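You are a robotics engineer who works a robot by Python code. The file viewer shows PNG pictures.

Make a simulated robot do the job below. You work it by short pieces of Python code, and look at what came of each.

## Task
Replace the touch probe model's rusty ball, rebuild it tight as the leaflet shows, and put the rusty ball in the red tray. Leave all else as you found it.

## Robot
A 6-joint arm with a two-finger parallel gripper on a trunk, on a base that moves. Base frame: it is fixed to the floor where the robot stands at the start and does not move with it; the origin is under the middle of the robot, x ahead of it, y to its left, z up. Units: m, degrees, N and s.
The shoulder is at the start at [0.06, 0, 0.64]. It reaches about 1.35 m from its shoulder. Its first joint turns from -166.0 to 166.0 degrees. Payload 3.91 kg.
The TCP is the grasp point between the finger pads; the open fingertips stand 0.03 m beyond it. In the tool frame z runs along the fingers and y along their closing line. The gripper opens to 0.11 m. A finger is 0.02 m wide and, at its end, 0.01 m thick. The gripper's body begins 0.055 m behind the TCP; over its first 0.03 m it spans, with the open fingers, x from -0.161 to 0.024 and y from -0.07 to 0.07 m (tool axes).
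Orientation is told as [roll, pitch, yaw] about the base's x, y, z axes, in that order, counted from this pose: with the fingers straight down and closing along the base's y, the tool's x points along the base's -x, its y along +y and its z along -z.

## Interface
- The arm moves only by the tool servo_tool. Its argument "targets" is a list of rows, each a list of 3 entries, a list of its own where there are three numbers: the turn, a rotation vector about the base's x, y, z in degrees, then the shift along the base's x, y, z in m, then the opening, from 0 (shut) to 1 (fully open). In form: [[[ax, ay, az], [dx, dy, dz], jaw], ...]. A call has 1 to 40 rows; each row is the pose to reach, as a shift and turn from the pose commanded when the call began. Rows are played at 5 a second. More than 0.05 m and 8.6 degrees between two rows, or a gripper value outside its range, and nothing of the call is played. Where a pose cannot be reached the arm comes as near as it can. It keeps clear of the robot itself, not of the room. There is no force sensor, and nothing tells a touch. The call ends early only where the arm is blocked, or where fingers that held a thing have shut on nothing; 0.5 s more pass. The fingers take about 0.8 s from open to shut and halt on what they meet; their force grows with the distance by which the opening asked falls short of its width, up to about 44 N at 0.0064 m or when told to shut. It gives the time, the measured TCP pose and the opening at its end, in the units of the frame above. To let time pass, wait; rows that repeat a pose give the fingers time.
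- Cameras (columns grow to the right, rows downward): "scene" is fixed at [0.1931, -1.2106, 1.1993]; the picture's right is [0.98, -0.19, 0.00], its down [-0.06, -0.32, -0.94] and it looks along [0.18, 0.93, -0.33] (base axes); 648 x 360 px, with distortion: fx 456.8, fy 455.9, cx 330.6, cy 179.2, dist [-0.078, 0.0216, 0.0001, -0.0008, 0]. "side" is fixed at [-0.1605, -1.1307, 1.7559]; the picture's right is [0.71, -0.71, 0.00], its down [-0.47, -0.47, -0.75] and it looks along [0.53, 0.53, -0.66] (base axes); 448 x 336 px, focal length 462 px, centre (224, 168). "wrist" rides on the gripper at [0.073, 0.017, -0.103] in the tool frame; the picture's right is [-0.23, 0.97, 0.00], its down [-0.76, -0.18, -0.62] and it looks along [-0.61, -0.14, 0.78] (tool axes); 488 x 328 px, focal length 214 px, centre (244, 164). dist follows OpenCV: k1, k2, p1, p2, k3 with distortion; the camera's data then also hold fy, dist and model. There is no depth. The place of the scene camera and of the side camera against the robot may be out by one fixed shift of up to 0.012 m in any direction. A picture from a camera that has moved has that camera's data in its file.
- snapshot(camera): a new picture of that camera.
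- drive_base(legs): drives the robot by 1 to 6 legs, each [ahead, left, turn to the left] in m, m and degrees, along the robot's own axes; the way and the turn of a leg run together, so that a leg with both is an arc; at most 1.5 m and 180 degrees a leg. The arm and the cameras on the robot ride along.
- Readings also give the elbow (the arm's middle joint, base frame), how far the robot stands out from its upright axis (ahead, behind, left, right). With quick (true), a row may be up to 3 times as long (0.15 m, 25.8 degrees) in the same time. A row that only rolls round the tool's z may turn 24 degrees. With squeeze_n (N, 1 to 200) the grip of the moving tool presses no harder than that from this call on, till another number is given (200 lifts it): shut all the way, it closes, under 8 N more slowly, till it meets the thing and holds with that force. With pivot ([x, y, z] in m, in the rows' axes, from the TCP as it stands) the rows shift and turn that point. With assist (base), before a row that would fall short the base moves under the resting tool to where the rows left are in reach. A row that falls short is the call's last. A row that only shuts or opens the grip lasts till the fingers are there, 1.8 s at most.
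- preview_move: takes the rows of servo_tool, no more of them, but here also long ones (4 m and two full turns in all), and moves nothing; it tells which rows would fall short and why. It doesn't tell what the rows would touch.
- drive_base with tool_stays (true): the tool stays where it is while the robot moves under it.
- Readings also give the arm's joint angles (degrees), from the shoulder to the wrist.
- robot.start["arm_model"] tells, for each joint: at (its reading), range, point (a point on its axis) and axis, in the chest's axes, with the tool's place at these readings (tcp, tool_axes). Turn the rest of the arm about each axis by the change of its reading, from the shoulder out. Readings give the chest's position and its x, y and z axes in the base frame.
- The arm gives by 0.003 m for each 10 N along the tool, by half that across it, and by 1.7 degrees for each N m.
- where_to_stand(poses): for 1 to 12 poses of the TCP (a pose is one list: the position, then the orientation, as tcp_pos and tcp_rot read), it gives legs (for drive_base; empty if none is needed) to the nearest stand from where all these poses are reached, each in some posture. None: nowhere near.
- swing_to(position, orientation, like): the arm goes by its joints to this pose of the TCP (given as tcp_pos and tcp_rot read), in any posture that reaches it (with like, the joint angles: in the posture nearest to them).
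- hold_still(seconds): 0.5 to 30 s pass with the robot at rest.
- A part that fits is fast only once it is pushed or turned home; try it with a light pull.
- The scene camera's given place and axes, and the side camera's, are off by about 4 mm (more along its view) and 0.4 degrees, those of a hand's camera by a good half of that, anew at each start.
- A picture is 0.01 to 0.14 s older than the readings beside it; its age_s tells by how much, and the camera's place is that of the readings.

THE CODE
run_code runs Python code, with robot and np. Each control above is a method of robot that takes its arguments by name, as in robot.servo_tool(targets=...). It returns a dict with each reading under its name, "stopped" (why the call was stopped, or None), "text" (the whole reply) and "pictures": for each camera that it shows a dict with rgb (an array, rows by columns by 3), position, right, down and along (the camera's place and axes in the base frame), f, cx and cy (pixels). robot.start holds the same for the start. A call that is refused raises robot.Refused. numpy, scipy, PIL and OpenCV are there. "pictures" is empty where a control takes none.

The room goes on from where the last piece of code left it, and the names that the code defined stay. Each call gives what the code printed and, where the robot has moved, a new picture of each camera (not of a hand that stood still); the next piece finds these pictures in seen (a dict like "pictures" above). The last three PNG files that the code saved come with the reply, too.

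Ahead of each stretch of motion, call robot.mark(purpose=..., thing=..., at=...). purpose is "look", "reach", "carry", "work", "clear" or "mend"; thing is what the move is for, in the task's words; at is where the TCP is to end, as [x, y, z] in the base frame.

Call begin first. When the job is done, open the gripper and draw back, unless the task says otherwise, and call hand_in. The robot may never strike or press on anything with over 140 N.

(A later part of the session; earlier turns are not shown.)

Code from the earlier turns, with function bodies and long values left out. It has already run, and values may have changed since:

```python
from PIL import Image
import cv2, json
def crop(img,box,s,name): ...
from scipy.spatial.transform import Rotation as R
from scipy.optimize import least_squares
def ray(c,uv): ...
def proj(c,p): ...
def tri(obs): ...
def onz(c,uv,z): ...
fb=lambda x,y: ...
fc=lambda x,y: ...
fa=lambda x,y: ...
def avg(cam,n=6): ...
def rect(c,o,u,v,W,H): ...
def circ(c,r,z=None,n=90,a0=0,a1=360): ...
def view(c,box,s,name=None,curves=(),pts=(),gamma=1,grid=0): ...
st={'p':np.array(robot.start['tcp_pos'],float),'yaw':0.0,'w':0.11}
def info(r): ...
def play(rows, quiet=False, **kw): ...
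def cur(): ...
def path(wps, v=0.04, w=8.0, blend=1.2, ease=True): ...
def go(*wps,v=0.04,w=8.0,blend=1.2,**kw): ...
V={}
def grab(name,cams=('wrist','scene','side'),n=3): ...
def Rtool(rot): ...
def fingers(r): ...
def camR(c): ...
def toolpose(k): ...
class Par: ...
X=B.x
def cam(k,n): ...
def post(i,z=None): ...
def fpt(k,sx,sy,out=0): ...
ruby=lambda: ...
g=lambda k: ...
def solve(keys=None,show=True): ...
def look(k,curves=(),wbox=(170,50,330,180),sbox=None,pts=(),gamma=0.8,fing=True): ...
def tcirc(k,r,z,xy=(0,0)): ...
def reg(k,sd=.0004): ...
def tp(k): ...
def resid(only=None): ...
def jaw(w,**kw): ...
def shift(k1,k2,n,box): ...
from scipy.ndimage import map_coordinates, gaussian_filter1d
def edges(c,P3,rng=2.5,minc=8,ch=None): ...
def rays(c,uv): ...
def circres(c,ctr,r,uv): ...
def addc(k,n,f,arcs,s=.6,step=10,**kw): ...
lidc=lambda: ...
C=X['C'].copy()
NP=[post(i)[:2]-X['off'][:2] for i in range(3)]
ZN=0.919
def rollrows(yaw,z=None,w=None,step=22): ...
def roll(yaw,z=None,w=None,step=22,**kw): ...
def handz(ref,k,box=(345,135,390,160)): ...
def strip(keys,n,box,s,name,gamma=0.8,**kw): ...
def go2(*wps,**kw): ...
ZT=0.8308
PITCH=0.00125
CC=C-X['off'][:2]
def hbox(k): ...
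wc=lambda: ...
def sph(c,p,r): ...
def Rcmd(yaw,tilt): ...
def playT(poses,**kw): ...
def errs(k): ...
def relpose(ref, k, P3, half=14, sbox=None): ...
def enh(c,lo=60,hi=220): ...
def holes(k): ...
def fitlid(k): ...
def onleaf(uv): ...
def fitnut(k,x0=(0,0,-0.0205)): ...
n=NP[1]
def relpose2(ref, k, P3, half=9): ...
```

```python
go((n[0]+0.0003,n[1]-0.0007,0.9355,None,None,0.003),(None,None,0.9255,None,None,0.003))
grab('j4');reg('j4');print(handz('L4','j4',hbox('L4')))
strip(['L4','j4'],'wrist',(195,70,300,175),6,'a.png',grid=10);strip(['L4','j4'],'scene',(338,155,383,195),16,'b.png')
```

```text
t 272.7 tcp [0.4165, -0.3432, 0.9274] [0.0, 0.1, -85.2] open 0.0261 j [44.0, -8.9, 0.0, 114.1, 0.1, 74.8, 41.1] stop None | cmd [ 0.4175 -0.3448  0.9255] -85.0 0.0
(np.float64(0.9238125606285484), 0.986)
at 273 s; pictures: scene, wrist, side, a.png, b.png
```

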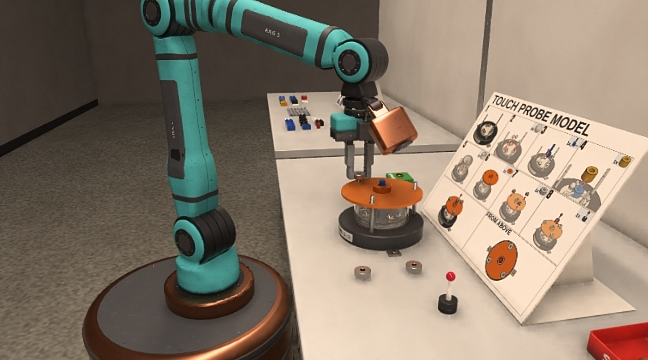

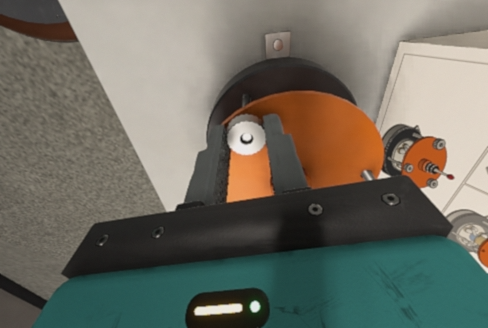

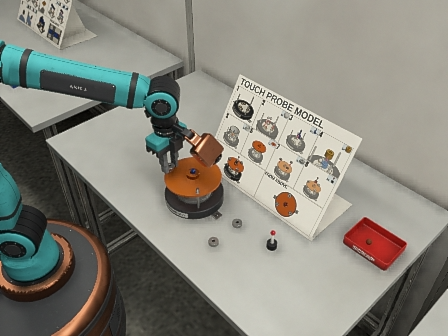

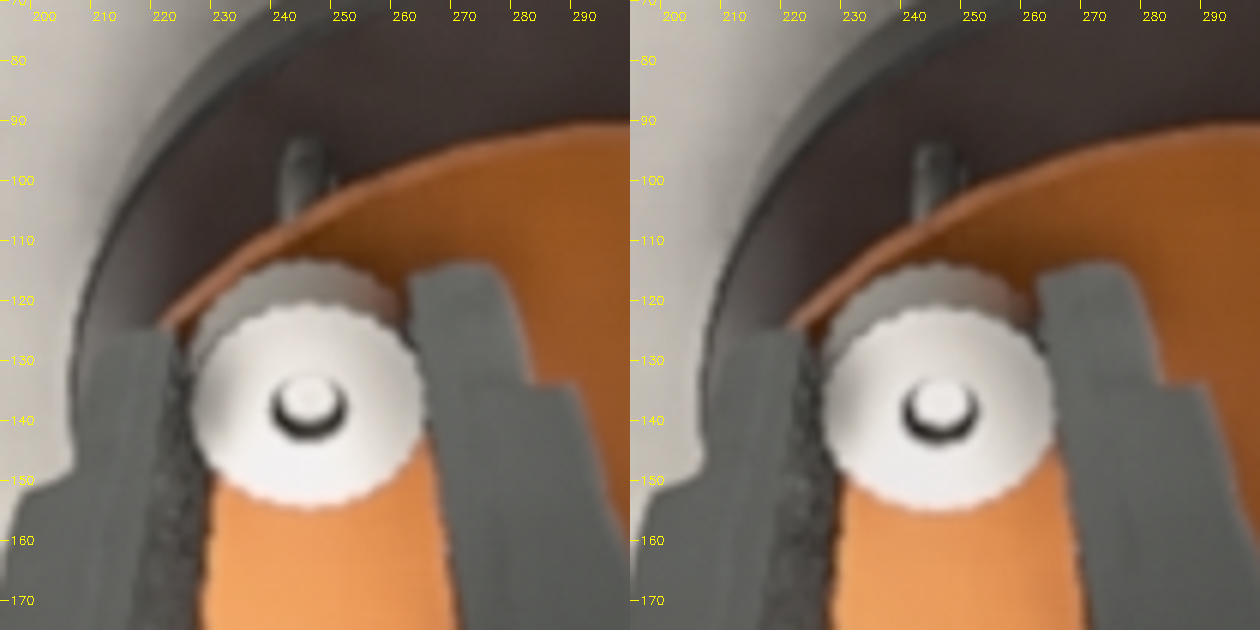

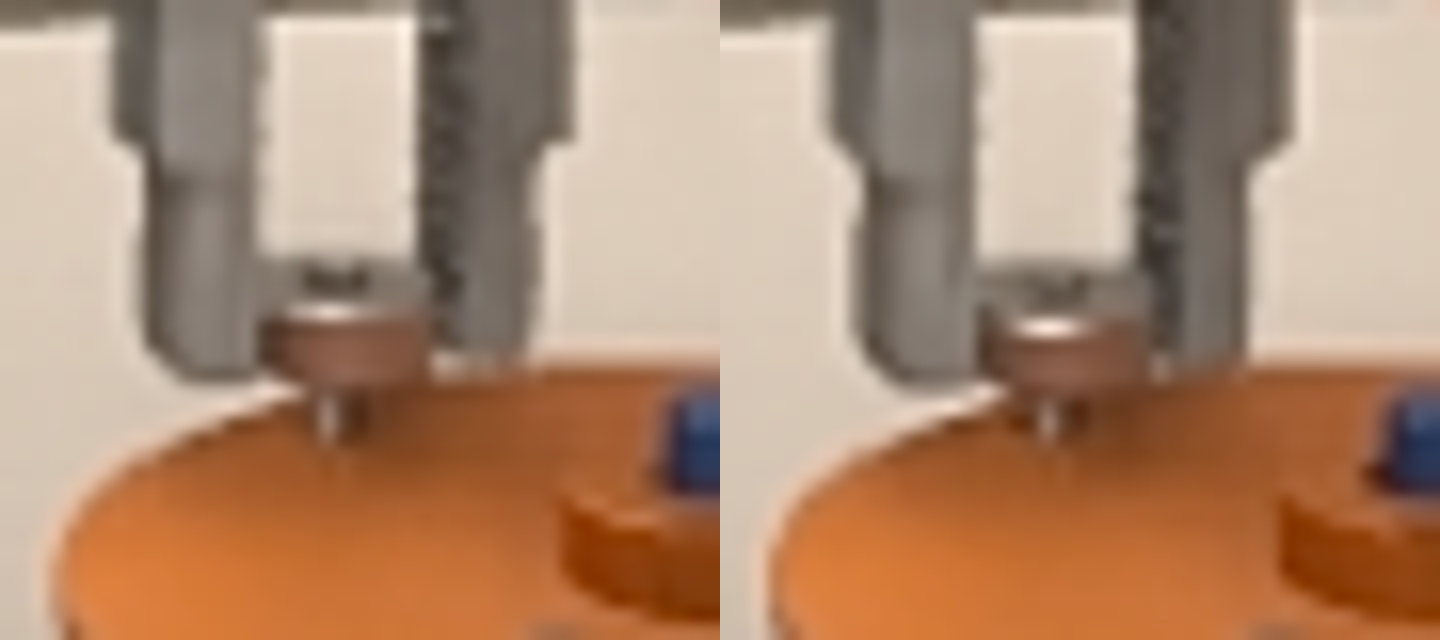

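```python
n=NP[1]+[0.0002,-0.0004]
robot.mark(purpose='work',thing='left thumb nut: screw tight',at=[n[0],n[1],0.92])
zt=lambda deg:ZN+max(0,1080-deg)/360*PITCH
go((n[0],n[1],zt(0)-0.0018,None,None,0.003),blend=0.5,quiet=True);grab('j5')
print(handz('j4','j5',hbox('j4')))
roll(-212,z=zt(127)-0.0018,step=14);grab('j6');tot=127
def cw(hi,lo,key,step=20,press=0.001):
    global tot
    play([[n[0],n[1],zt(tot),st['yaw'],0.038]],quiet=True);roll(hi,quiet=True);jaw(0,quiet=True);grab(key+'s')
    tot+=hi-lo;r=roll(lo,z=zt(tot)-press,step=step,quiet=True);grab(key)
    print(key,'tot',tot,r['tcp_pos'],r['tcp_rot'],'yaw lag',round((r['tcp_rot'][2]-lo+180)%360-180,2),r['opening'])
cw(124,-212,'j7')
strip(['j5','j6','j7s','j7','l1'],'wrist',(220,108,275,163),5.6,'a.png',gamma=.6);strip(['L1','L2','L3'],'wrist',(220,108,275,163),5.6,'b.png',gamma=.6)
```

```text
(np.float64(0.9233462663795186), 0.987)
t 276.6 tcp [0.4161, -0.3444, 0.9245] [0.1, 0.3, 148.4] open 0.0261 j [44.0, -9.0, 0.0, 114.4, 0.0, 74.3, 167.7] stop None | cmd [ 0.4174 -0.3445  0.9205] -212.0 0.0
j7 tot 463 [0.4167, -0.343, 0.9227] [0.1, -0.1, 148.0] yaw lag 0.0 0.0263
at 286 s; pictures: scene, wrist, side, a.png, b.png
```

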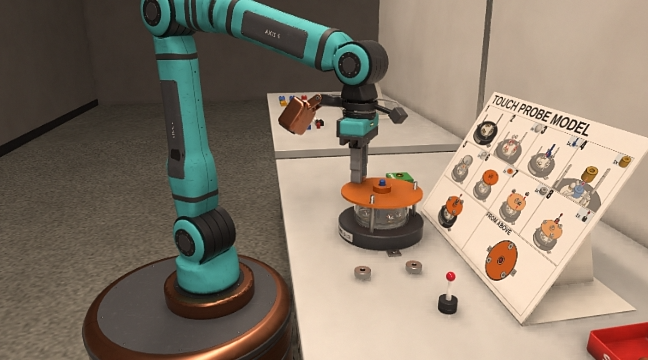

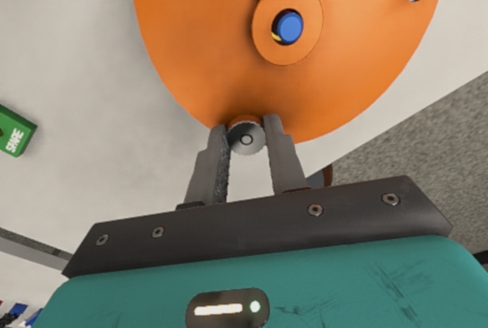

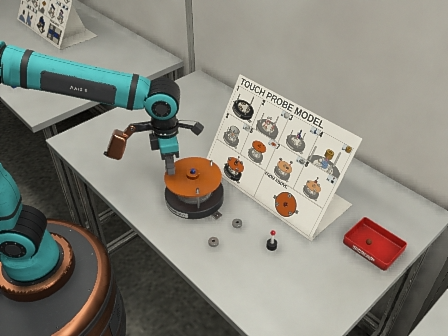

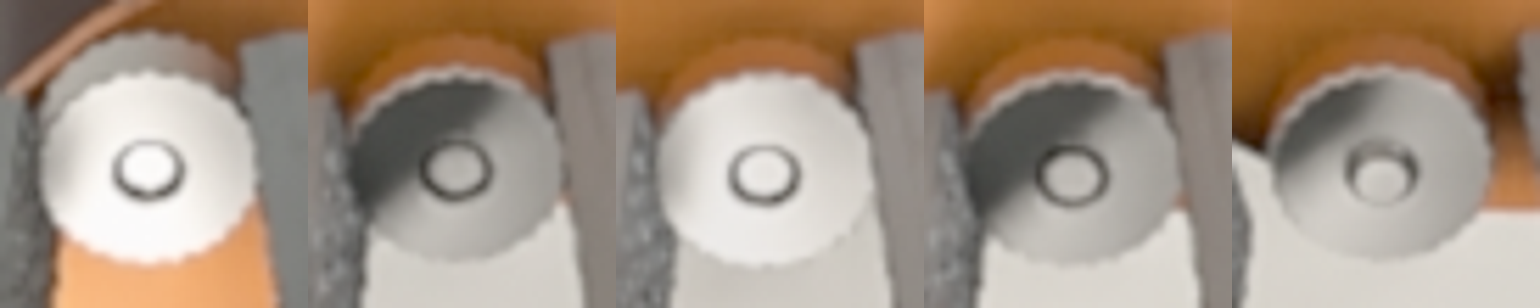

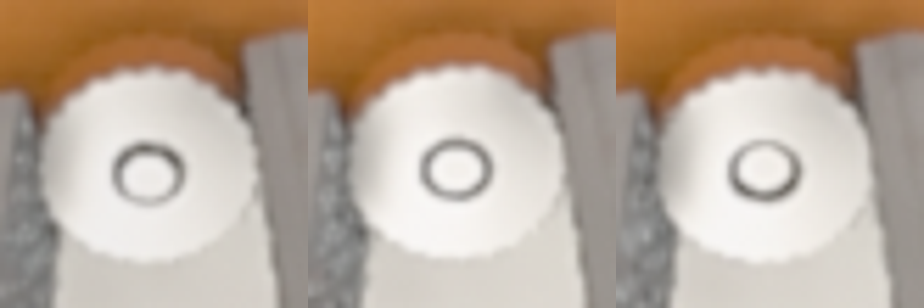

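```python
cw(124,-212,'j8')
cw(124,-100,'j9',step=18)
def knurl(k,r=(0.0128,0.0135,0.0142)):
    # phase of the knurl teeth round the nut's top edge
    x=fitnut(k);c=holes(k);g_=c['rgb'].astype(float).mean(2);th=np.linspace(-60,60,241);out=[]
    for a in(0,180):
        P=circ(x,0.0135,None,241,a-60,a+60);q=proj(c,P)-.5;pr=map_coordinates(g_,[q[:,1],q[:,0]],order=3);pr-=gaussian_filter1d(pr,15);out.append(pr)
    return th,out
strip(['j8s','j8','j9s','j9','l1'],'wrist',(220,108,275,163),5.6,'a.png',gamma=.6)
```

```text
j8 tot 799 [0.4164, -0.345, 0.9222] [-0.1, -0.1, 147.9] yaw lag -0.1 0.0265
j9 tot 1023 [0.4168, -0.3448, 0.9203] [0.0, 0.0, -100.0] yaw lag 0.0 0.0268
at 305 s; pictures: scene, wrist, side, a.png
```

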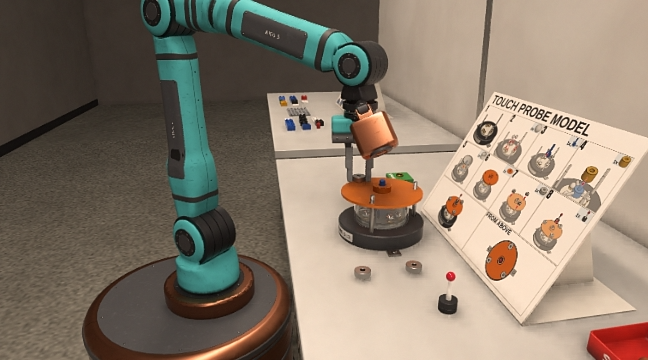

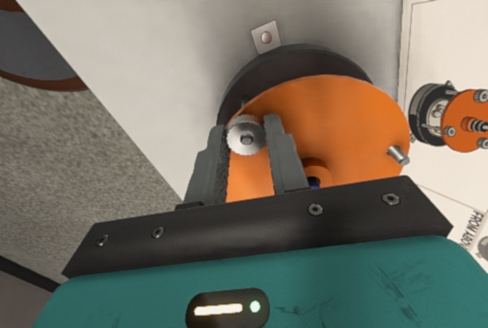

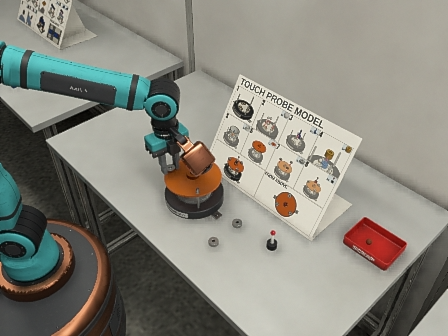

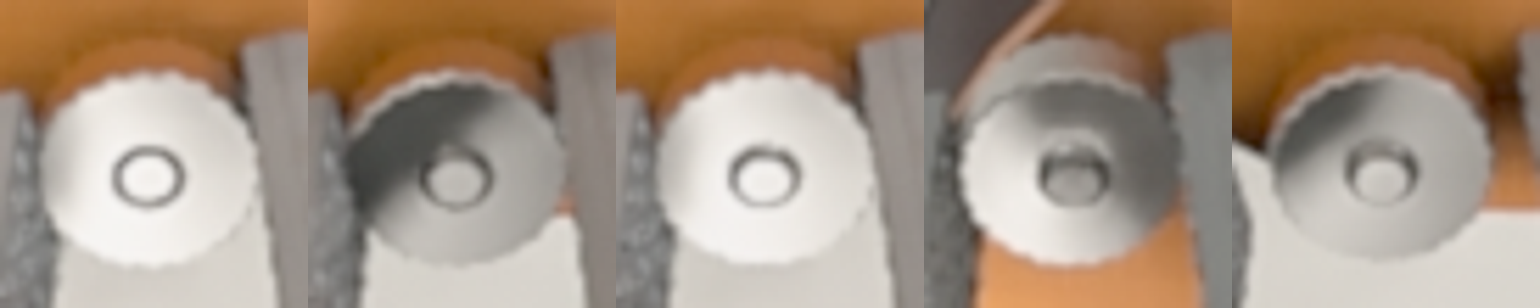

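```python
def lag(k):
    p,Rt=toolpose(k);y=R.from_matrix(Rt@np.diag([-1,1,-1.])).as_euler('xyz',degrees=True)[2];c_=V[k]['st']['yaw'];j=V[k]['r']['joint angles']
    return [round((a-c_+180)%360-180,2) for a in (y,V[k]['r']['tcp_rot'][2])]
ks=['j9']
for i in range(6):
    roll(st['yaw']-18,step=9,quiet=True);tot+=18;k='jt%d'%i;grab(k,('wrist','scene'));ks.append(k);L=lag(k);print(tot,L,V[k]['r']['opening'],V[k]['r']['tcp_pos'])
    if np.mean(L)>0.7: break
strip(ks[-4:],'wrist',(220,108,275,163),7,'a.png',gamma=.6)
```

```text
1041 [np.float64(-0.02), 0.0] 0.0268 [0.4168, -0.3447, 0.9202]
1059 [np.float64(-0.18), -0.2] 0.0268 [0.4168, -0.3447, 0.9202]
1077 [np.float64(-0.09), -0.2] 0.0268 [0.4168, -0.3447, 0.9201]
1095 [np.float64(-0.11), 0.0] 0.0268 [0.4168, -0.3446, 0.9201]
1113 [np.float64(0.19), 0.0] 0.0268 [0.4168, -0.3446, 0.92]
1131 [np.float64(0.0), 0.0] 0.0268 [0.4168, -0.3446, 0.9199]
at 312 s; pictures: scene, wrist, side, a.png
```

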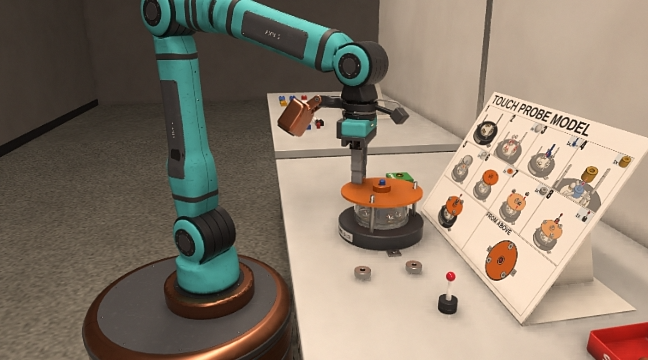

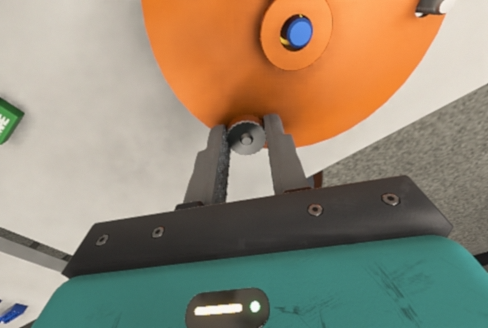

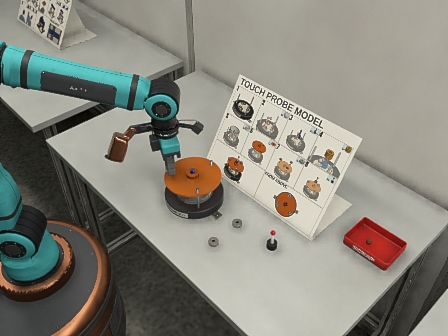

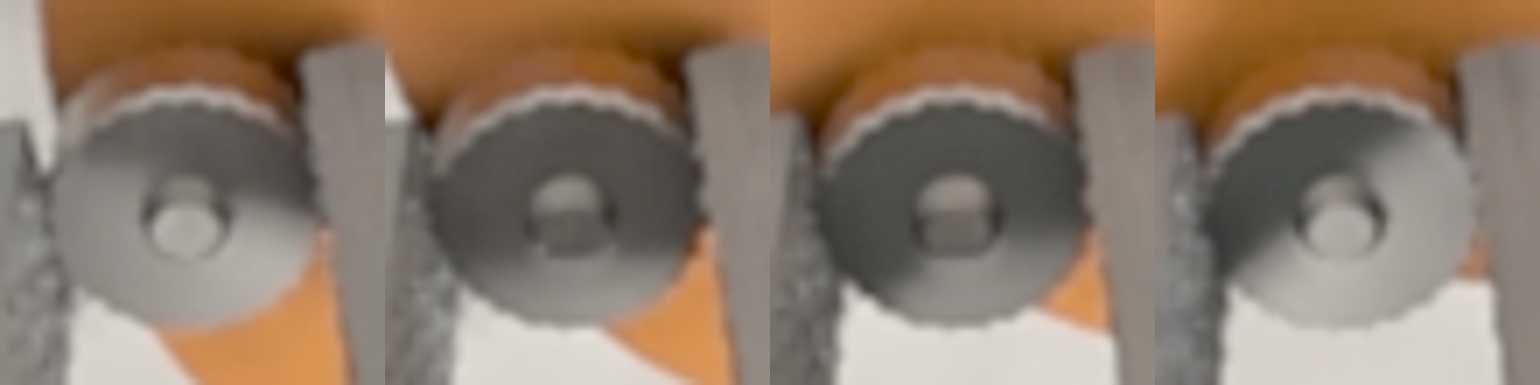

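```python
def teeth(k,x=(0.0003,0,-0.0208)):
    c=holes(k);g_=c['rgb'].astype(float)[...,2];x=np.array(x);rows=[]
    rr=np.linspace(0.011,0.016,40)
    for r_ in rr:
        q=proj(c,circ(x,r_,None,721,-90,270))-.5;rows.append(map_coordinates(g_,[q[:,1],q[:,0]],order=3))
    return np.array(rows)
def phase(k,N):
    T=teeth(k);T=T-gaussian_filter1d(T,14,axis=1);th=np.linspace(-90,270,721);out=[]
    for a in(0,180):
        m=np.abs(th-a)<45;z=(T[:,m]*np.exp(-1j*N*np.radians(th[m]))).mean(1);i=np.abs(z).argmax();out+= [round(np.degrees(np.angle(z[i]))/N,1),round(abs(z[i]),1)]
    return out
T=teeth('j8s');T=T-gaussian_filter1d(T,14,axis=1);th=np.linspace(-90,270,721)
print({N:round(np.abs((T*np.exp(-1j*N*np.radians(th))).mean(1)).max(),1) for N in range(20,42)})
im=np.vstack([teeth(k) for k in ['j9s']+ks]);Image.fromarray(np.clip(im*1.2,0,255).astype(np.uint8)).resize((1442,im.shape[0]*3)).save('a.png')
strip(['s1','l1','jt5'],'scene',(340,160,380,195),13,'b.png');strip(['l1','jt5'],'wrist',(226,116,268,160),16,'c.png')
```

```text
{20: np.float64(2.3), 21: np.float64(2.2), 22: np.float64(2.7), 23: np.float64(4.0), 24: np.float64(3.0), 25: np.float64(1.0), 26: np.float64(1.6), 27: np.float64(0.7), 28: np.float64(0.8), 29: np.float64(0.6), 30: np.float64(0.3), 31: np.float64(0.6), 32: np.float64(0.4), 33: np.float64(0.5), 34: np.float64(0.5), 35: np.float64(0.4), 36: np.float64(0.3), 37: np.float64(0.2), 38: np.float64(0.3), 39: np.float64(0.3), 40: np.float64(0.4), 41: np.float64(0.2)}
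at 312 s; pictures: a.png, b.png, c.png
```

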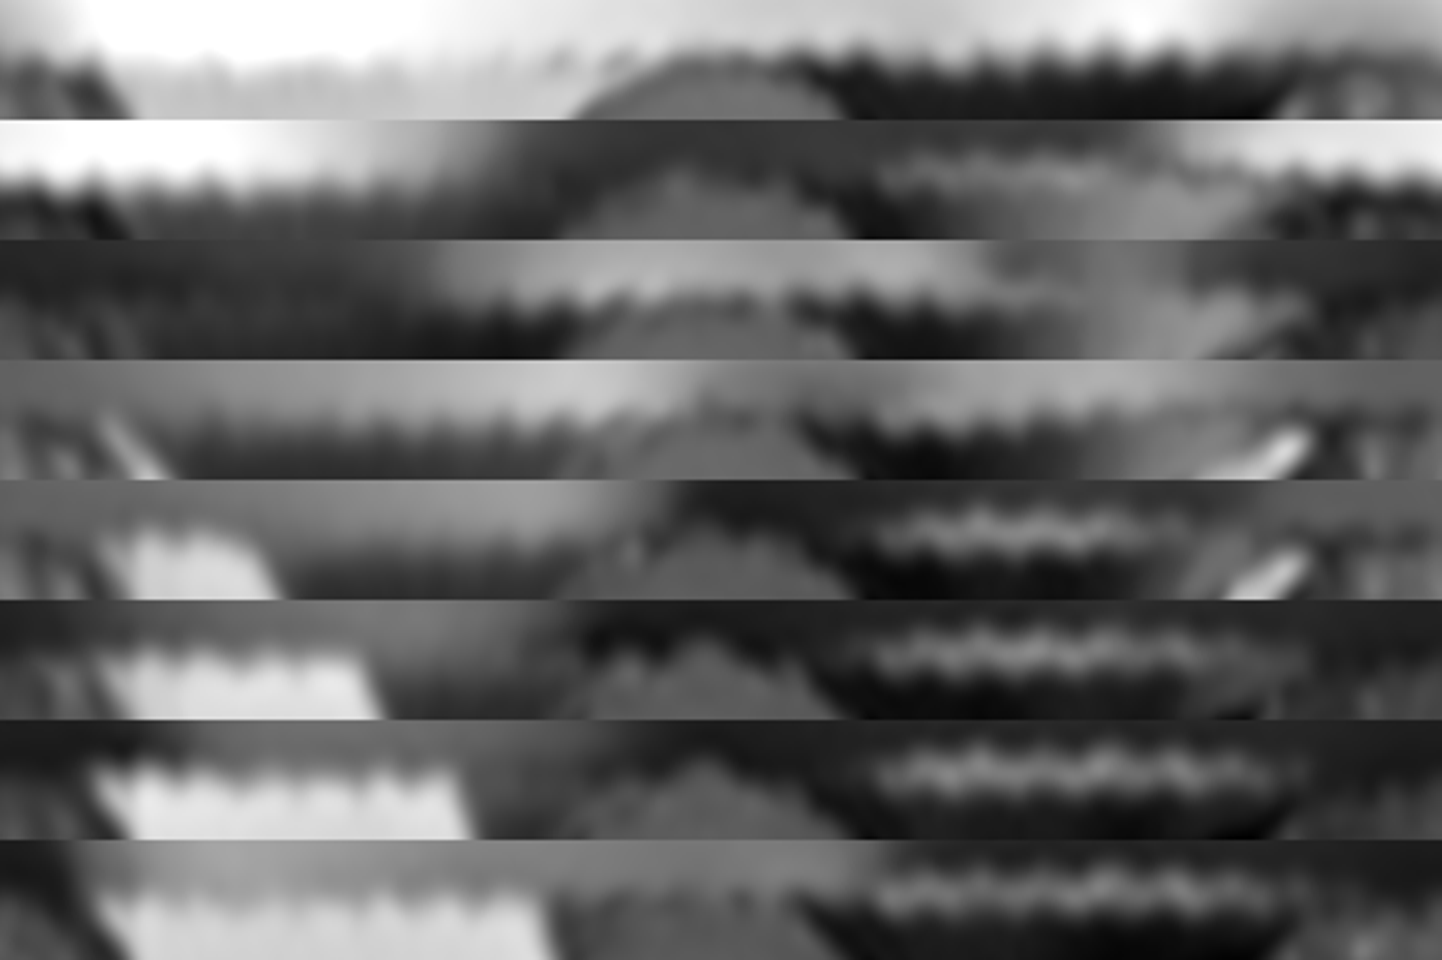

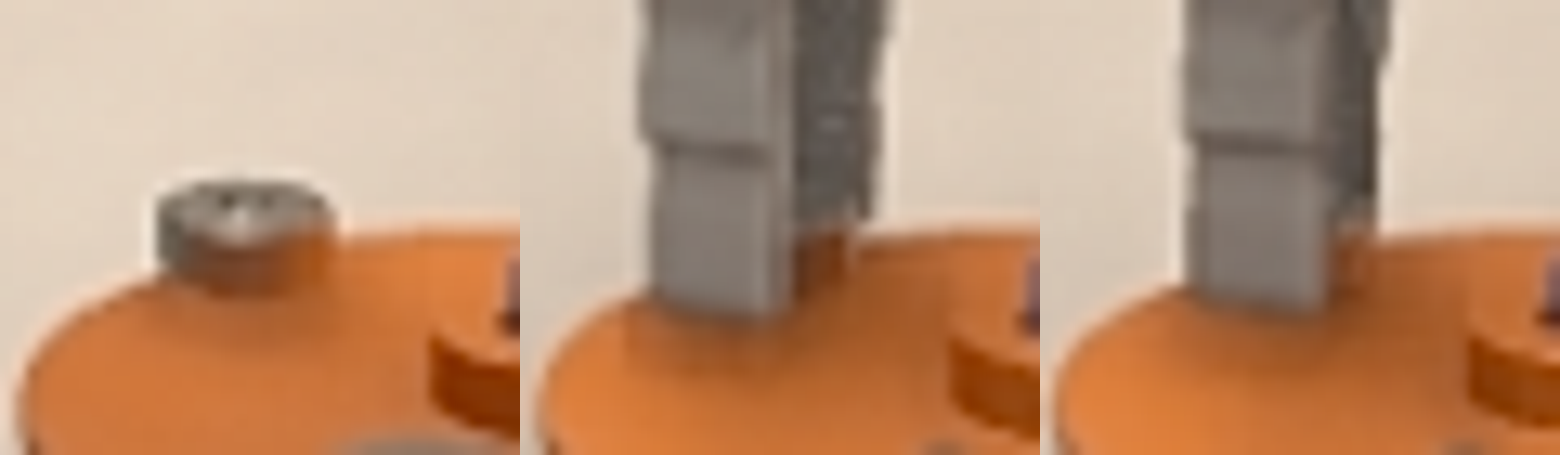

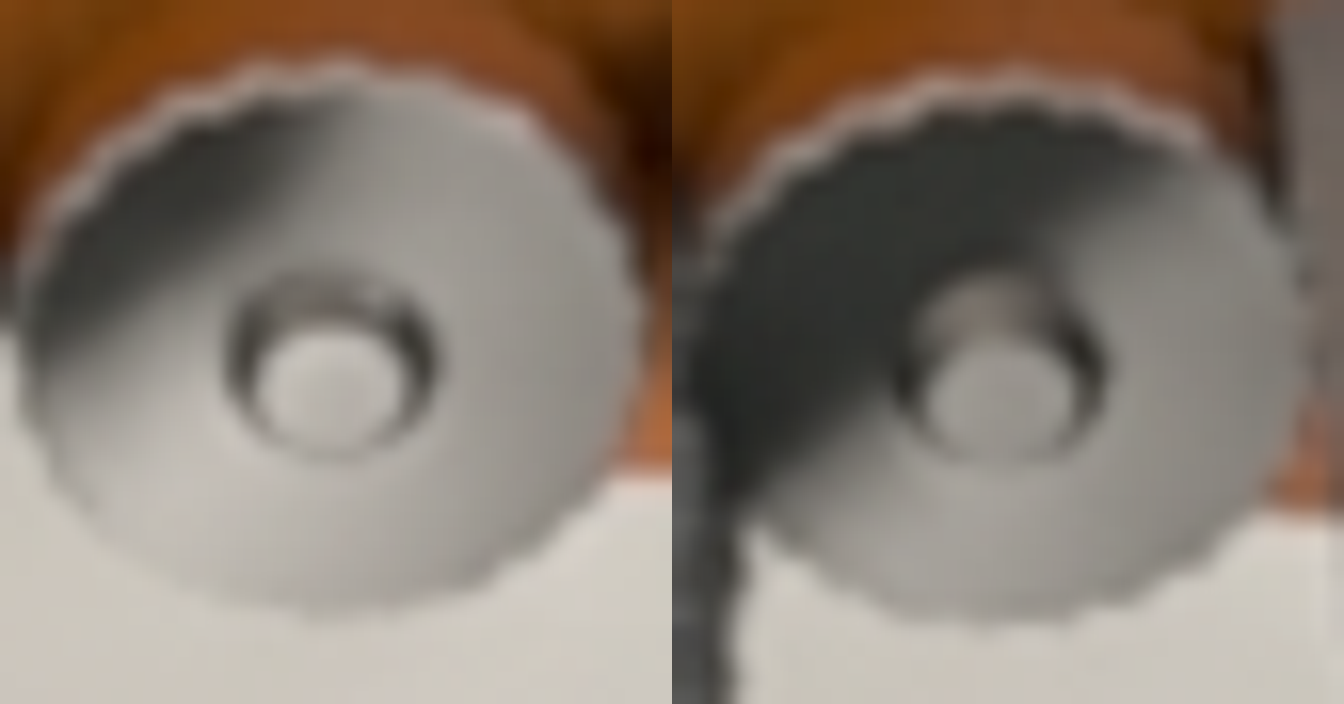

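```python
def finish(hi,tag,inc=22.5,lo=-212,first=None):
    global tot
    if hi is not None:
        play([[n[0],n[1],ZN,st['yaw'],0.038]],quiet=True);roll(hi,quiet=True);jaw(0,quiet=True)
    grab(tag+'s');ks=[tag+'s'];print('start',lag(tag+'s'));i=0
    while st['yaw']-inc>=lo:
        a=first if (first and i==0) else inc
        roll(st['yaw']-a,z=ZN-0.001,step=11.5,quiet=True);tot+=a;k=tag+str(i);i+=1;grab(k,('wrist','scene'));ks.append(k);L=lag(k);print(tot,L,V[k]['r']['opening'],V[k]['r']['tcp_pos'])
        if np.mean(L)>0.6: break
    im=np.vstack([teeth(k) for k in ks]);Image.fromarray(np.clip(im*1.2,0,255).astype(np.uint8)).resize((1442,im.shape[0]*3)).save('a.png')
    return ks
ks=finish(-30,'ju')
strip(['l1',ks[-1]],'wrist',(226,116,268,160),16,'c.png')
```

```text
start [np.float64(0.36), 0.3]
1153.5 [np.float64(0.32), 0.3] 0.0268 [0.4171, -0.3443, 0.9211]
1176.0 [np.float64(0.25), 0.1] 0.0268 [0.4172, -0.3443, 0.921]
1198.5 [np.float64(0.21), 0.2] 0.0268 [0.4173, -0.3443, 0.9209]
1221.0 [np.float64(0.29), 0.3] 0.0268 [0.4173, -0.3444, 0.9209]
1243.5 [np.float64(0.51), 0.7] 0.0268 [0.4174, -0.3444, 0.9208]
at 322 s; pictures: scene, wrist, side, a.png, c.png
```

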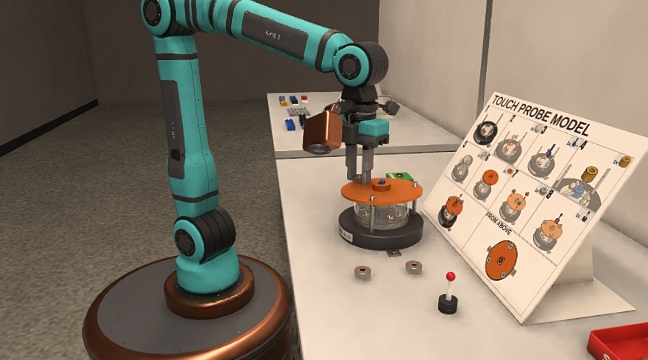

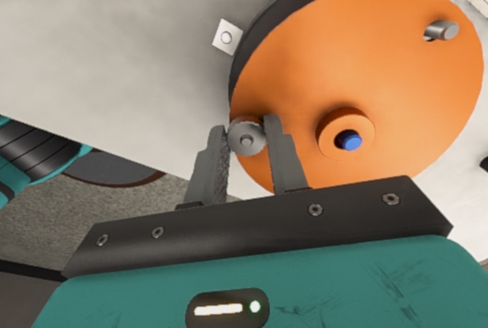

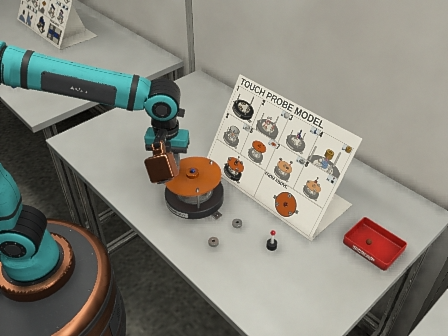

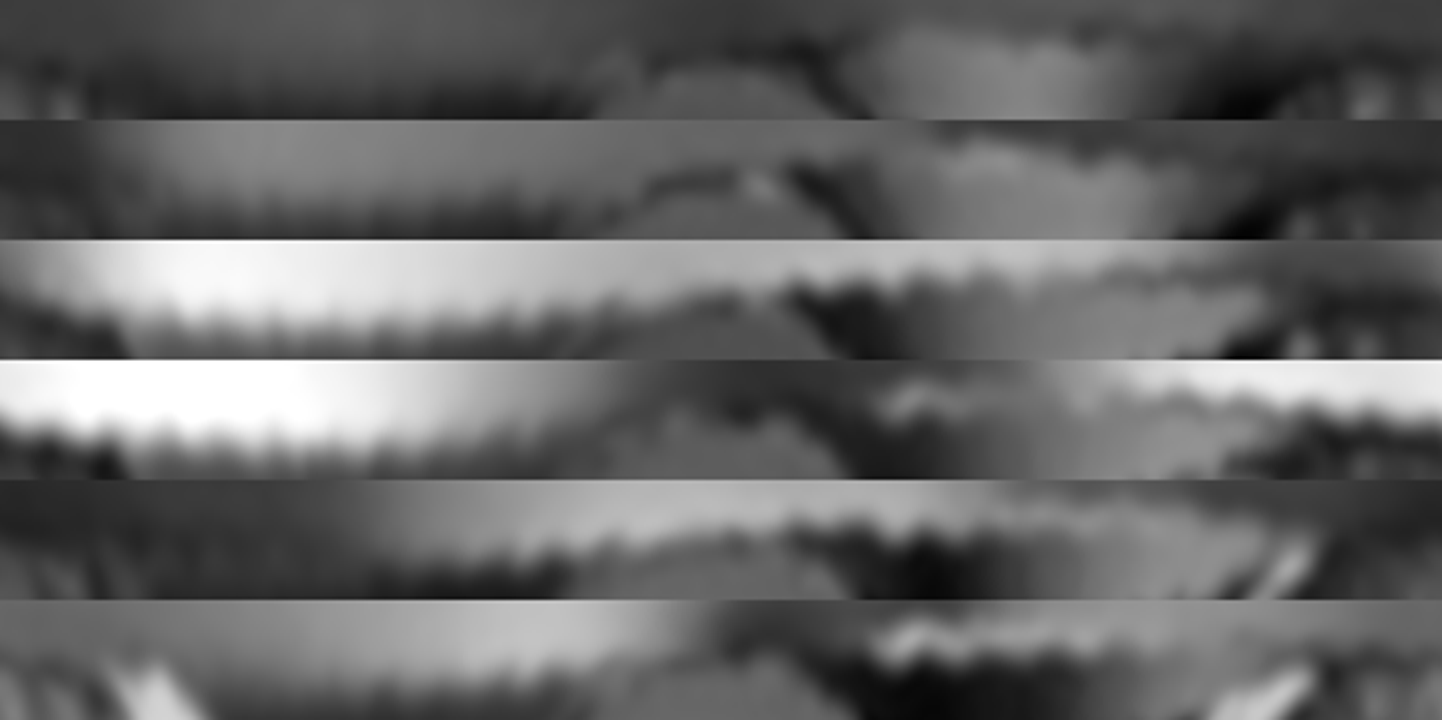

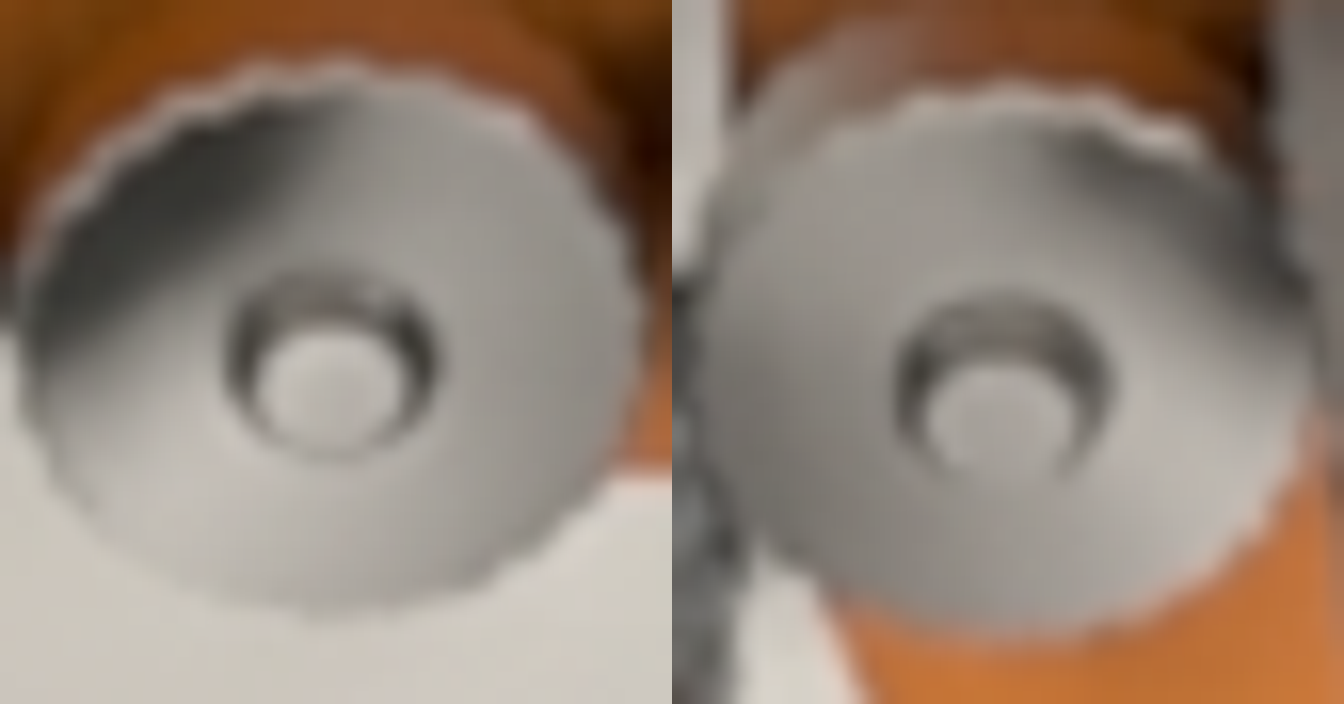

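```python
for k in ['j4','j8','j9','jt0','jt1','jt2','jt3','jt4','jt5']+ks: print(k,V[k]['st']['yaw'],shift('d1',k,'scene',(380,201,408,213)),shift('d1',k,'scene',(365,200,385,212)))
strip(['j9','jt5',ks[-1]],'scene',(335,165,430,235),5.5,'a.png');strip([ks[-1]],'scene',(335,165,430,235),12,'b.png')
```

```text
j4 -85.0 (array([0.05, 0.05]), 0.723) (array([ 0.08, -0.39]), 0.847)
j8 -212.0 (array([-0.75,  0.02]), 0.424) (array([ 0.07, -0.48]), 0.799)
j9 -100.0 (array([-0.15, -0.05]), 0.962) (array([ 0.1 , -0.13]), 0.766)
jt0 -118.0 (array([ 0.11, -0.36]), 0.744) (array([-2.07, -1.24]), -0.49)
jt1 -136.0 (array([-0.76,  0.03]), 0.428) (array([ 0.07, -0.49]), 0.795)
jt2 -154.0 (array([-0.42, -0.23]), 0.183) (array([ 0.11, -0.5 ]), 0.792)
jt3 -172.0 (array([-0.82, -0.27]), 0.416) (array([ 0.12, -0.75]), 0.778)
jt4 -190.0 (array([-0.68, -0.45]), 0.418) (array([ 0.11, -0.87]), 0.762)
jt5 -208.0 (array([-0.02, -0.65]), 0.647) (array([ 0.11, -0.93]), 0.762)
jus -30.0 (array([ 0.07, -0.61]), 0.653) (array([ 0.13, -1.1 ]), 0.783)
ju0 -52.5 (array([-0.02, -0.6 ]), 0.668) (array([ 0.17, -1.58]), 0.778)
ju1 -75.0 (array([-0.08, -0.35]), 0.637) (array([ 0.2, -1.9]), 0.79)
ju2 -97.5 (array([-0.23, -0.68]), 0.715) (array([-1.39, -4.03]), -0.626)
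ju3 -120.0 (array([-0.11, -0.62]), 0.664) (array([8.45, 0.4 ]), 0.165)
ju4 -142.5 (array([-0.02, -0.4 ]), 0.641) (array([-0.03, -3.81]), 0.654)
at 322 s; pictures: a.png, b.png
```

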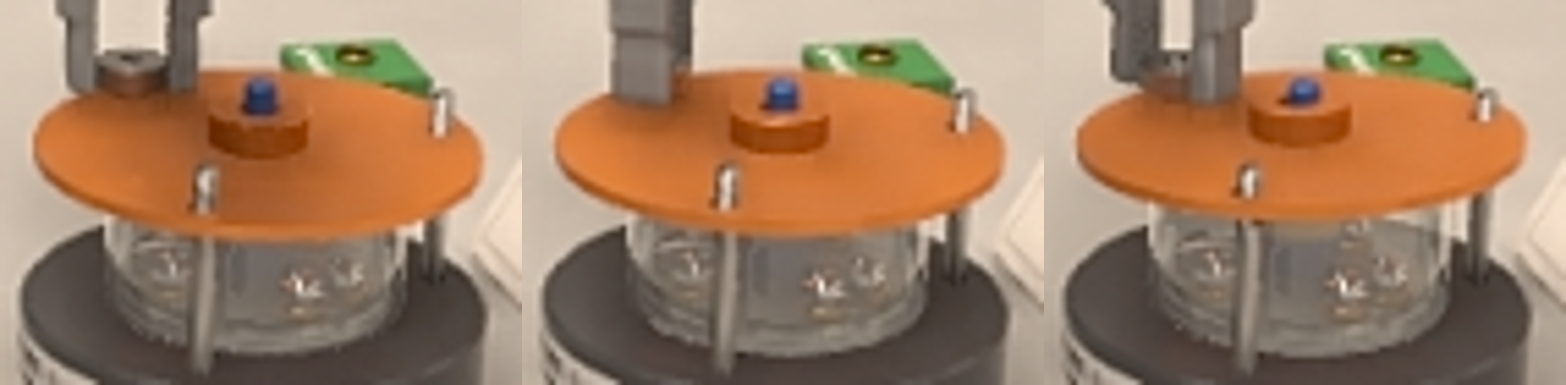

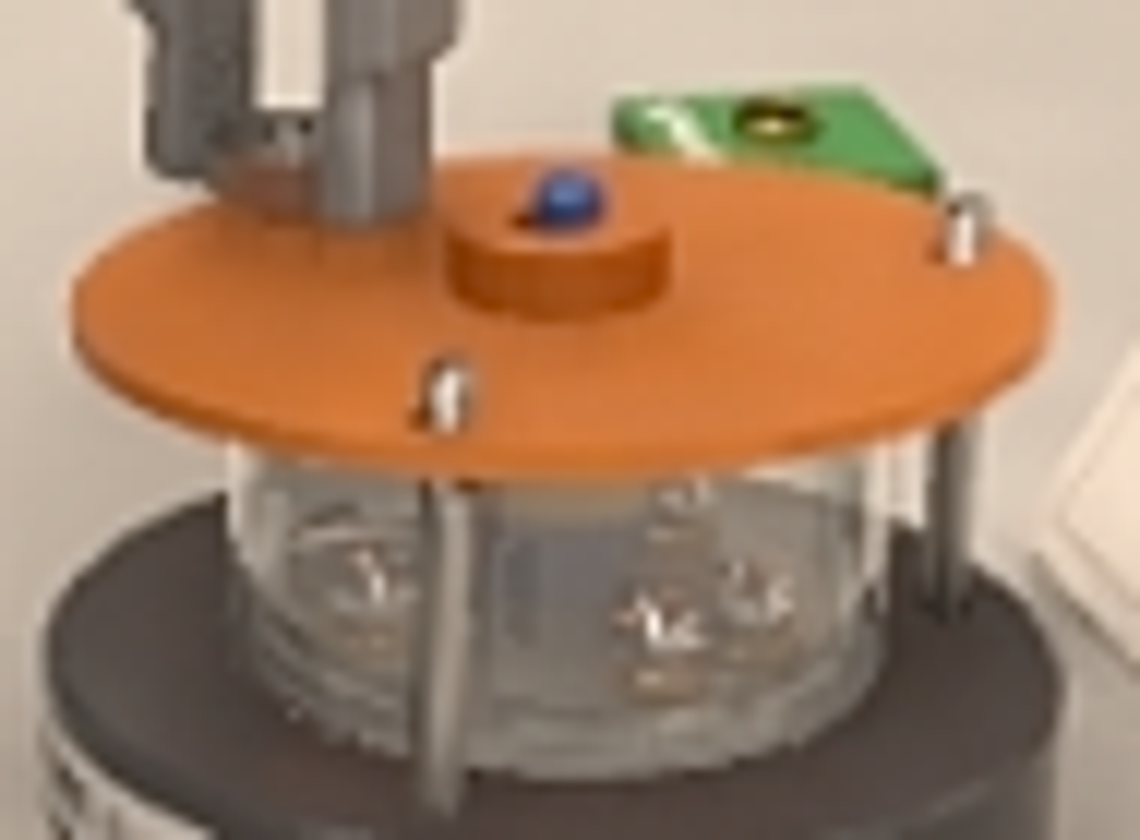

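```python
def lidedge(k):
    im=V[k]['scene']['rgb'].astype(float);o=(im[...,0]-im[...,2])/(im.sum(2)+1);out=[]
    for x0,x1 in((355,363),(378,388),(396,406)):
        pr=o[196:216,x0:x1].mean(1);gr=-np.diff(pr);i=gr.argmax();w_=np.clip(gr[max(i-2,0):i+3],0,None);out.append(197+(np.arange(max(i-2,0),i+3)*w_).sum()/w_.sum())
    return np.round(out,2)
robot.mark(purpose='mend',thing='left thumb nut: back off until the lid lies flat',at=[n[0],n[1],0.921])
roll(st['yaw']+176,z=ZN,step=14);tot-=176;grab('jv');print(tot)
for k in('start','d1','j4','jt0','jt1','jt2','jt3','jt4','jt5','ju4','jv'): print(k,lidedge(k))
strip(['j9','jv'],'scene',(335,165,430,235),8,'a.png')
```

```text
t 325.1 tcp [0.4171, -0.344, 0.9203] [-0.1, 0.0, 33.5] open 0.0268 j [44.0, -8.9, 0.0, 114.8, 0.0, 73.8, -77.5] stop None | cmd [ 0.4174 -0.3445  0.919 ] 33.5 0.0
1067.5
start [205.22 209.3  208.05]
d1 [205.21 208.91 207.98]
j4 [205.24 208.91 207.9 ]
jt0 [205.18 208.87 207.9 ]
jt1 [205.23 208.88 207.89]
jt2 [205.29 208.82 207.88]
jt3 [205.15 208.67 207.66]
jt4 [204.83 208.5  207.23]
jt5 [204.56 207.94 206.69]
ju4 [203.06 205.26 203.24]
jv [205.36 208.92 207.95]
at 325 s; pictures: scene, wrist, side, a.png
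```

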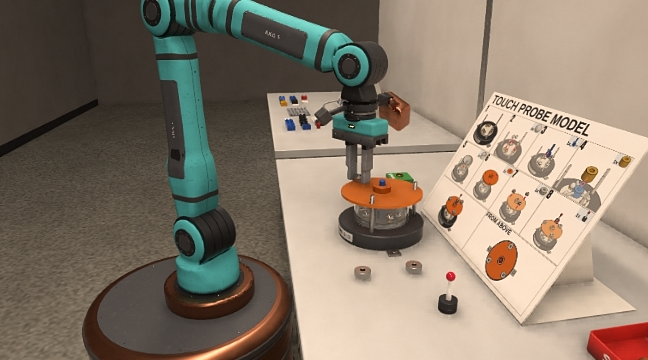

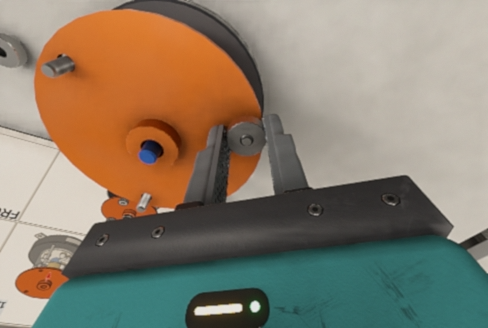

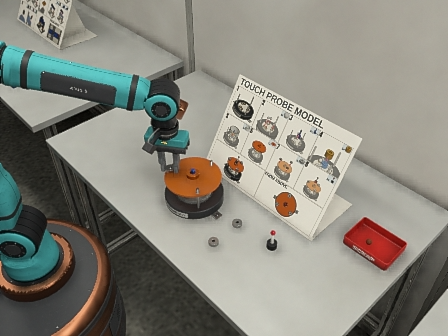

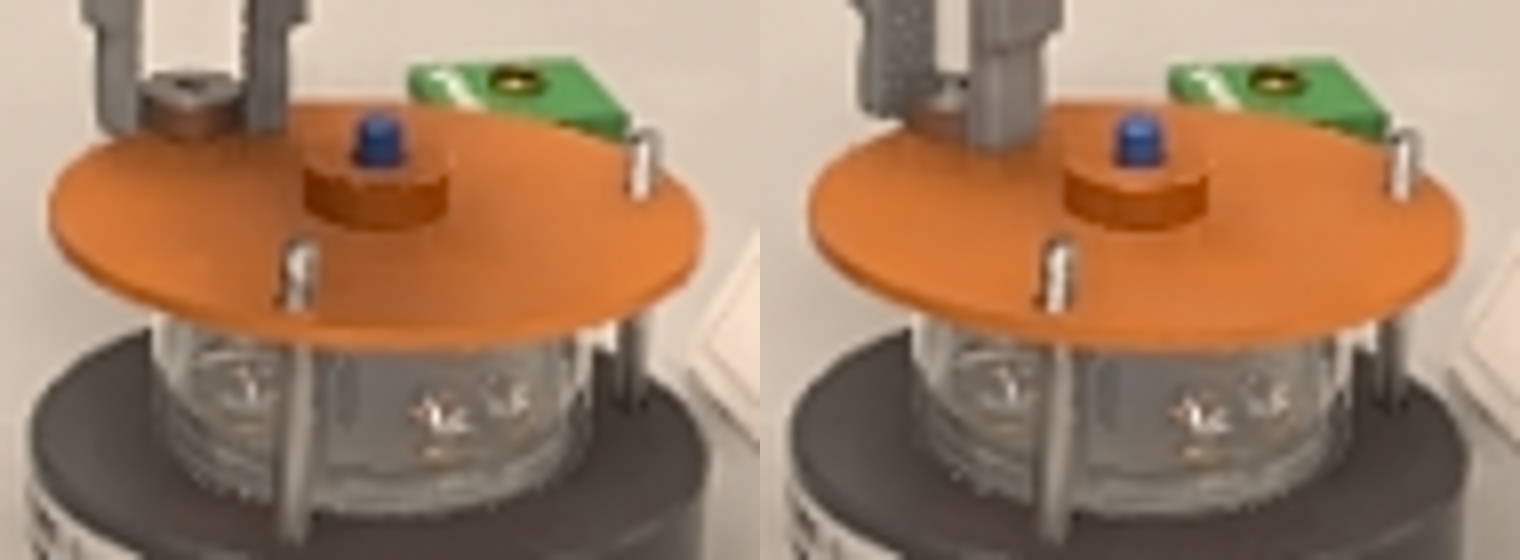

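```python
TOT={'L':tot}
robot.mark(purpose='clear',thing='left thumb nut',at=[n[0],n[1],0.96])
jaw(0.038,quiet=True)
robot.mark(purpose='reach',thing='far thumb nut',at=[0.46,-0.565,0.833])
go((None,None,0.94,None,None,0.012),(None,None,0.965,15,0.04,0.02),(0.455,-0.555,0.96,-85,None),(0.46,-0.565,0.90,-108,None),(None,None,0.845,-115,None,0.03),(None,None,ZT,None,None,0.008),w=8.4)
grab('m1');reg('m1')
def holec(k,box=(236,128,258,150)):
    g_=V[k]['wrist']['rgb'].astype(float).mean(2)[box[1]:box[3],box[0]:box[2]];t=(g_.min()+np.median(g_))/2;m=cv2.resize(g_,None,fx=8,fy=8,interpolation=cv2.INTER_CUBIC)<t;y,x=np.nonzero(m);return np.round([box[0]+(x.mean()+.5)/8,box[1]+(y.mean()+.5)/8],2)
print([holec(k) for k in('p1','p2','p3','p4','j3','m1')])
strip(['p4','m1'],'wrist',(195,90,300,175),6,'c.png')
```

```text
t 331.0 tcp [0.4603, -0.5648, 0.8322] [-0.1, 0.1, -114.7] open 0.0403 j [54.8, 11.8, 0.0, 101.1, 0.1, 67.0, 59.9] stop None | cmd [ 0.46   -0.565   0.8308] -115.0 0.04
[array([246.24, 138.93]), array([246.55, 139.17]), array([246.31, 137.65]), array([247.16, 137.61]), array([246.7 , 139.07]), array([246.36, 138.87])]
at 331 s; pictures: scene, wrist, side, c.png
```

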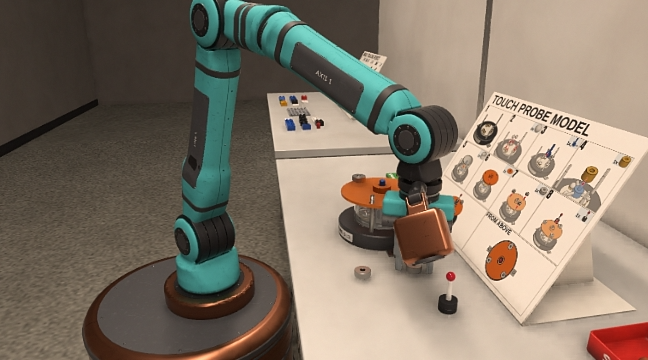

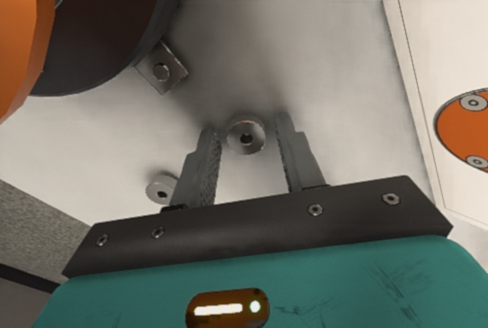

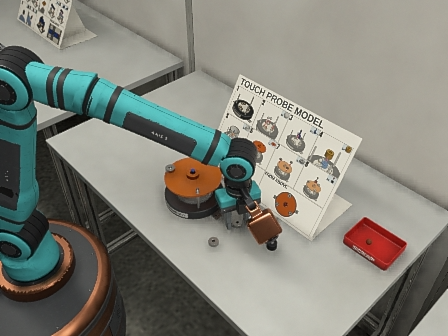

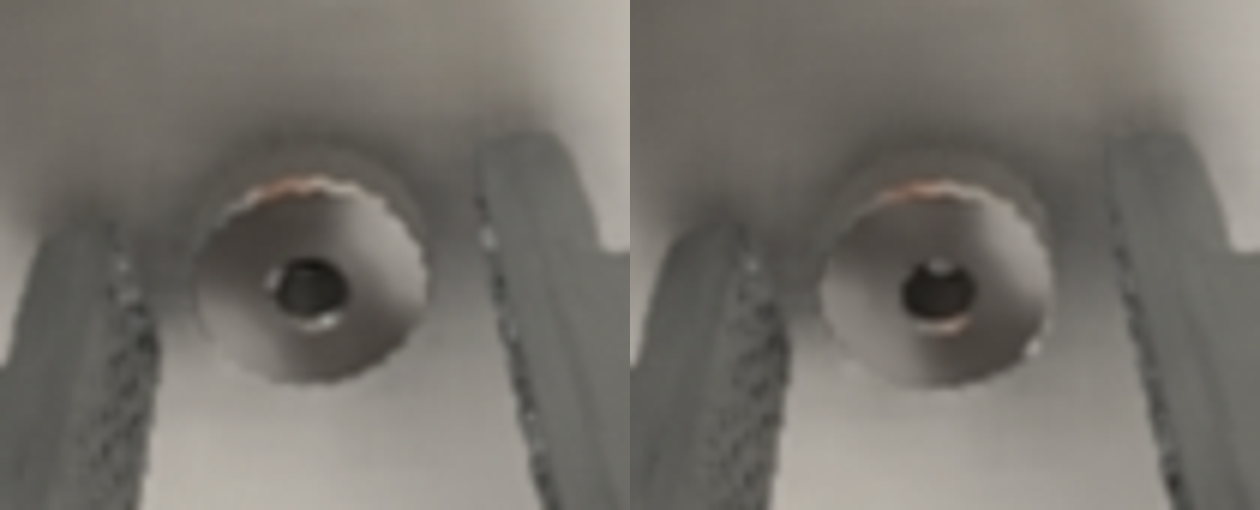

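```python
n=NP[0].copy()
robot.mark(purpose='carry',thing='far thumb nut',at=[n[0],n[1],0.924])
jaw(0)
go((None,None,0.845,None,None,0.012),(None,None,0.95,-95,None,0.03),(n[0],n[1],0.958,-56,None),(None,None,0.9375,-50,None,0.01),w=8.4)
grab('m2');reg('m2')
c=cam('R7','wrist')
x=relpose2('R7','m2',[np.r_[C,0.909],post(2),[0.573,-0.319,0.8],onleaf((300,125))])
print('nut in hand',shift('R7','m2','wrist',(230,113,264,129)),shift('R7','m2','wrist',(230,146,264,160)))
strip(['R7','m2'],'wrist',(195,70,300,175),6,'a.png',grid=10);strip(['R7','m2'],'scene',(395,160,440,200),16,'b.png')
```

```text
t 331.5 tcp [0.4603, -0.5646, 0.832] [-0.1, 0.1, -114.7] open 0.0267 j [54.8, 11.8, 0.0, 101.1, 0.0, 67.1, 60.0] stop None | cmd [ 0.46   -0.565   0.8308] -115.0 0.0
t 334.7 tcp [0.5156, -0.4059, 0.9401] [0.0, 0.2, -49.8] open 0.0267 j [41.8, 1.8, 0.0, 101.8, 0.1, 76.4, 8.0] stop None | cmd [ 0.5165 -0.4068  0.9375] -50.0 0.0
   [152.  86.] [1.13 1.83] 0.976
   [ 91. 129.] [-12.91 -12.52] 0.702
   [340.  27.] [0.84 2.83] 0.975
   [298. 120.] [0.16 1.46] 0.989
hand xy vs ref (mm) [-1.1  1. ] z,yaw err [-0.5   0.35]
nut in hand (array([-1.72, -0.08]), 0.552) (array([-1.08,  0.83]), 0.824)
at 335 s; pictures: scene, wrist, side, a.png, b.png
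```

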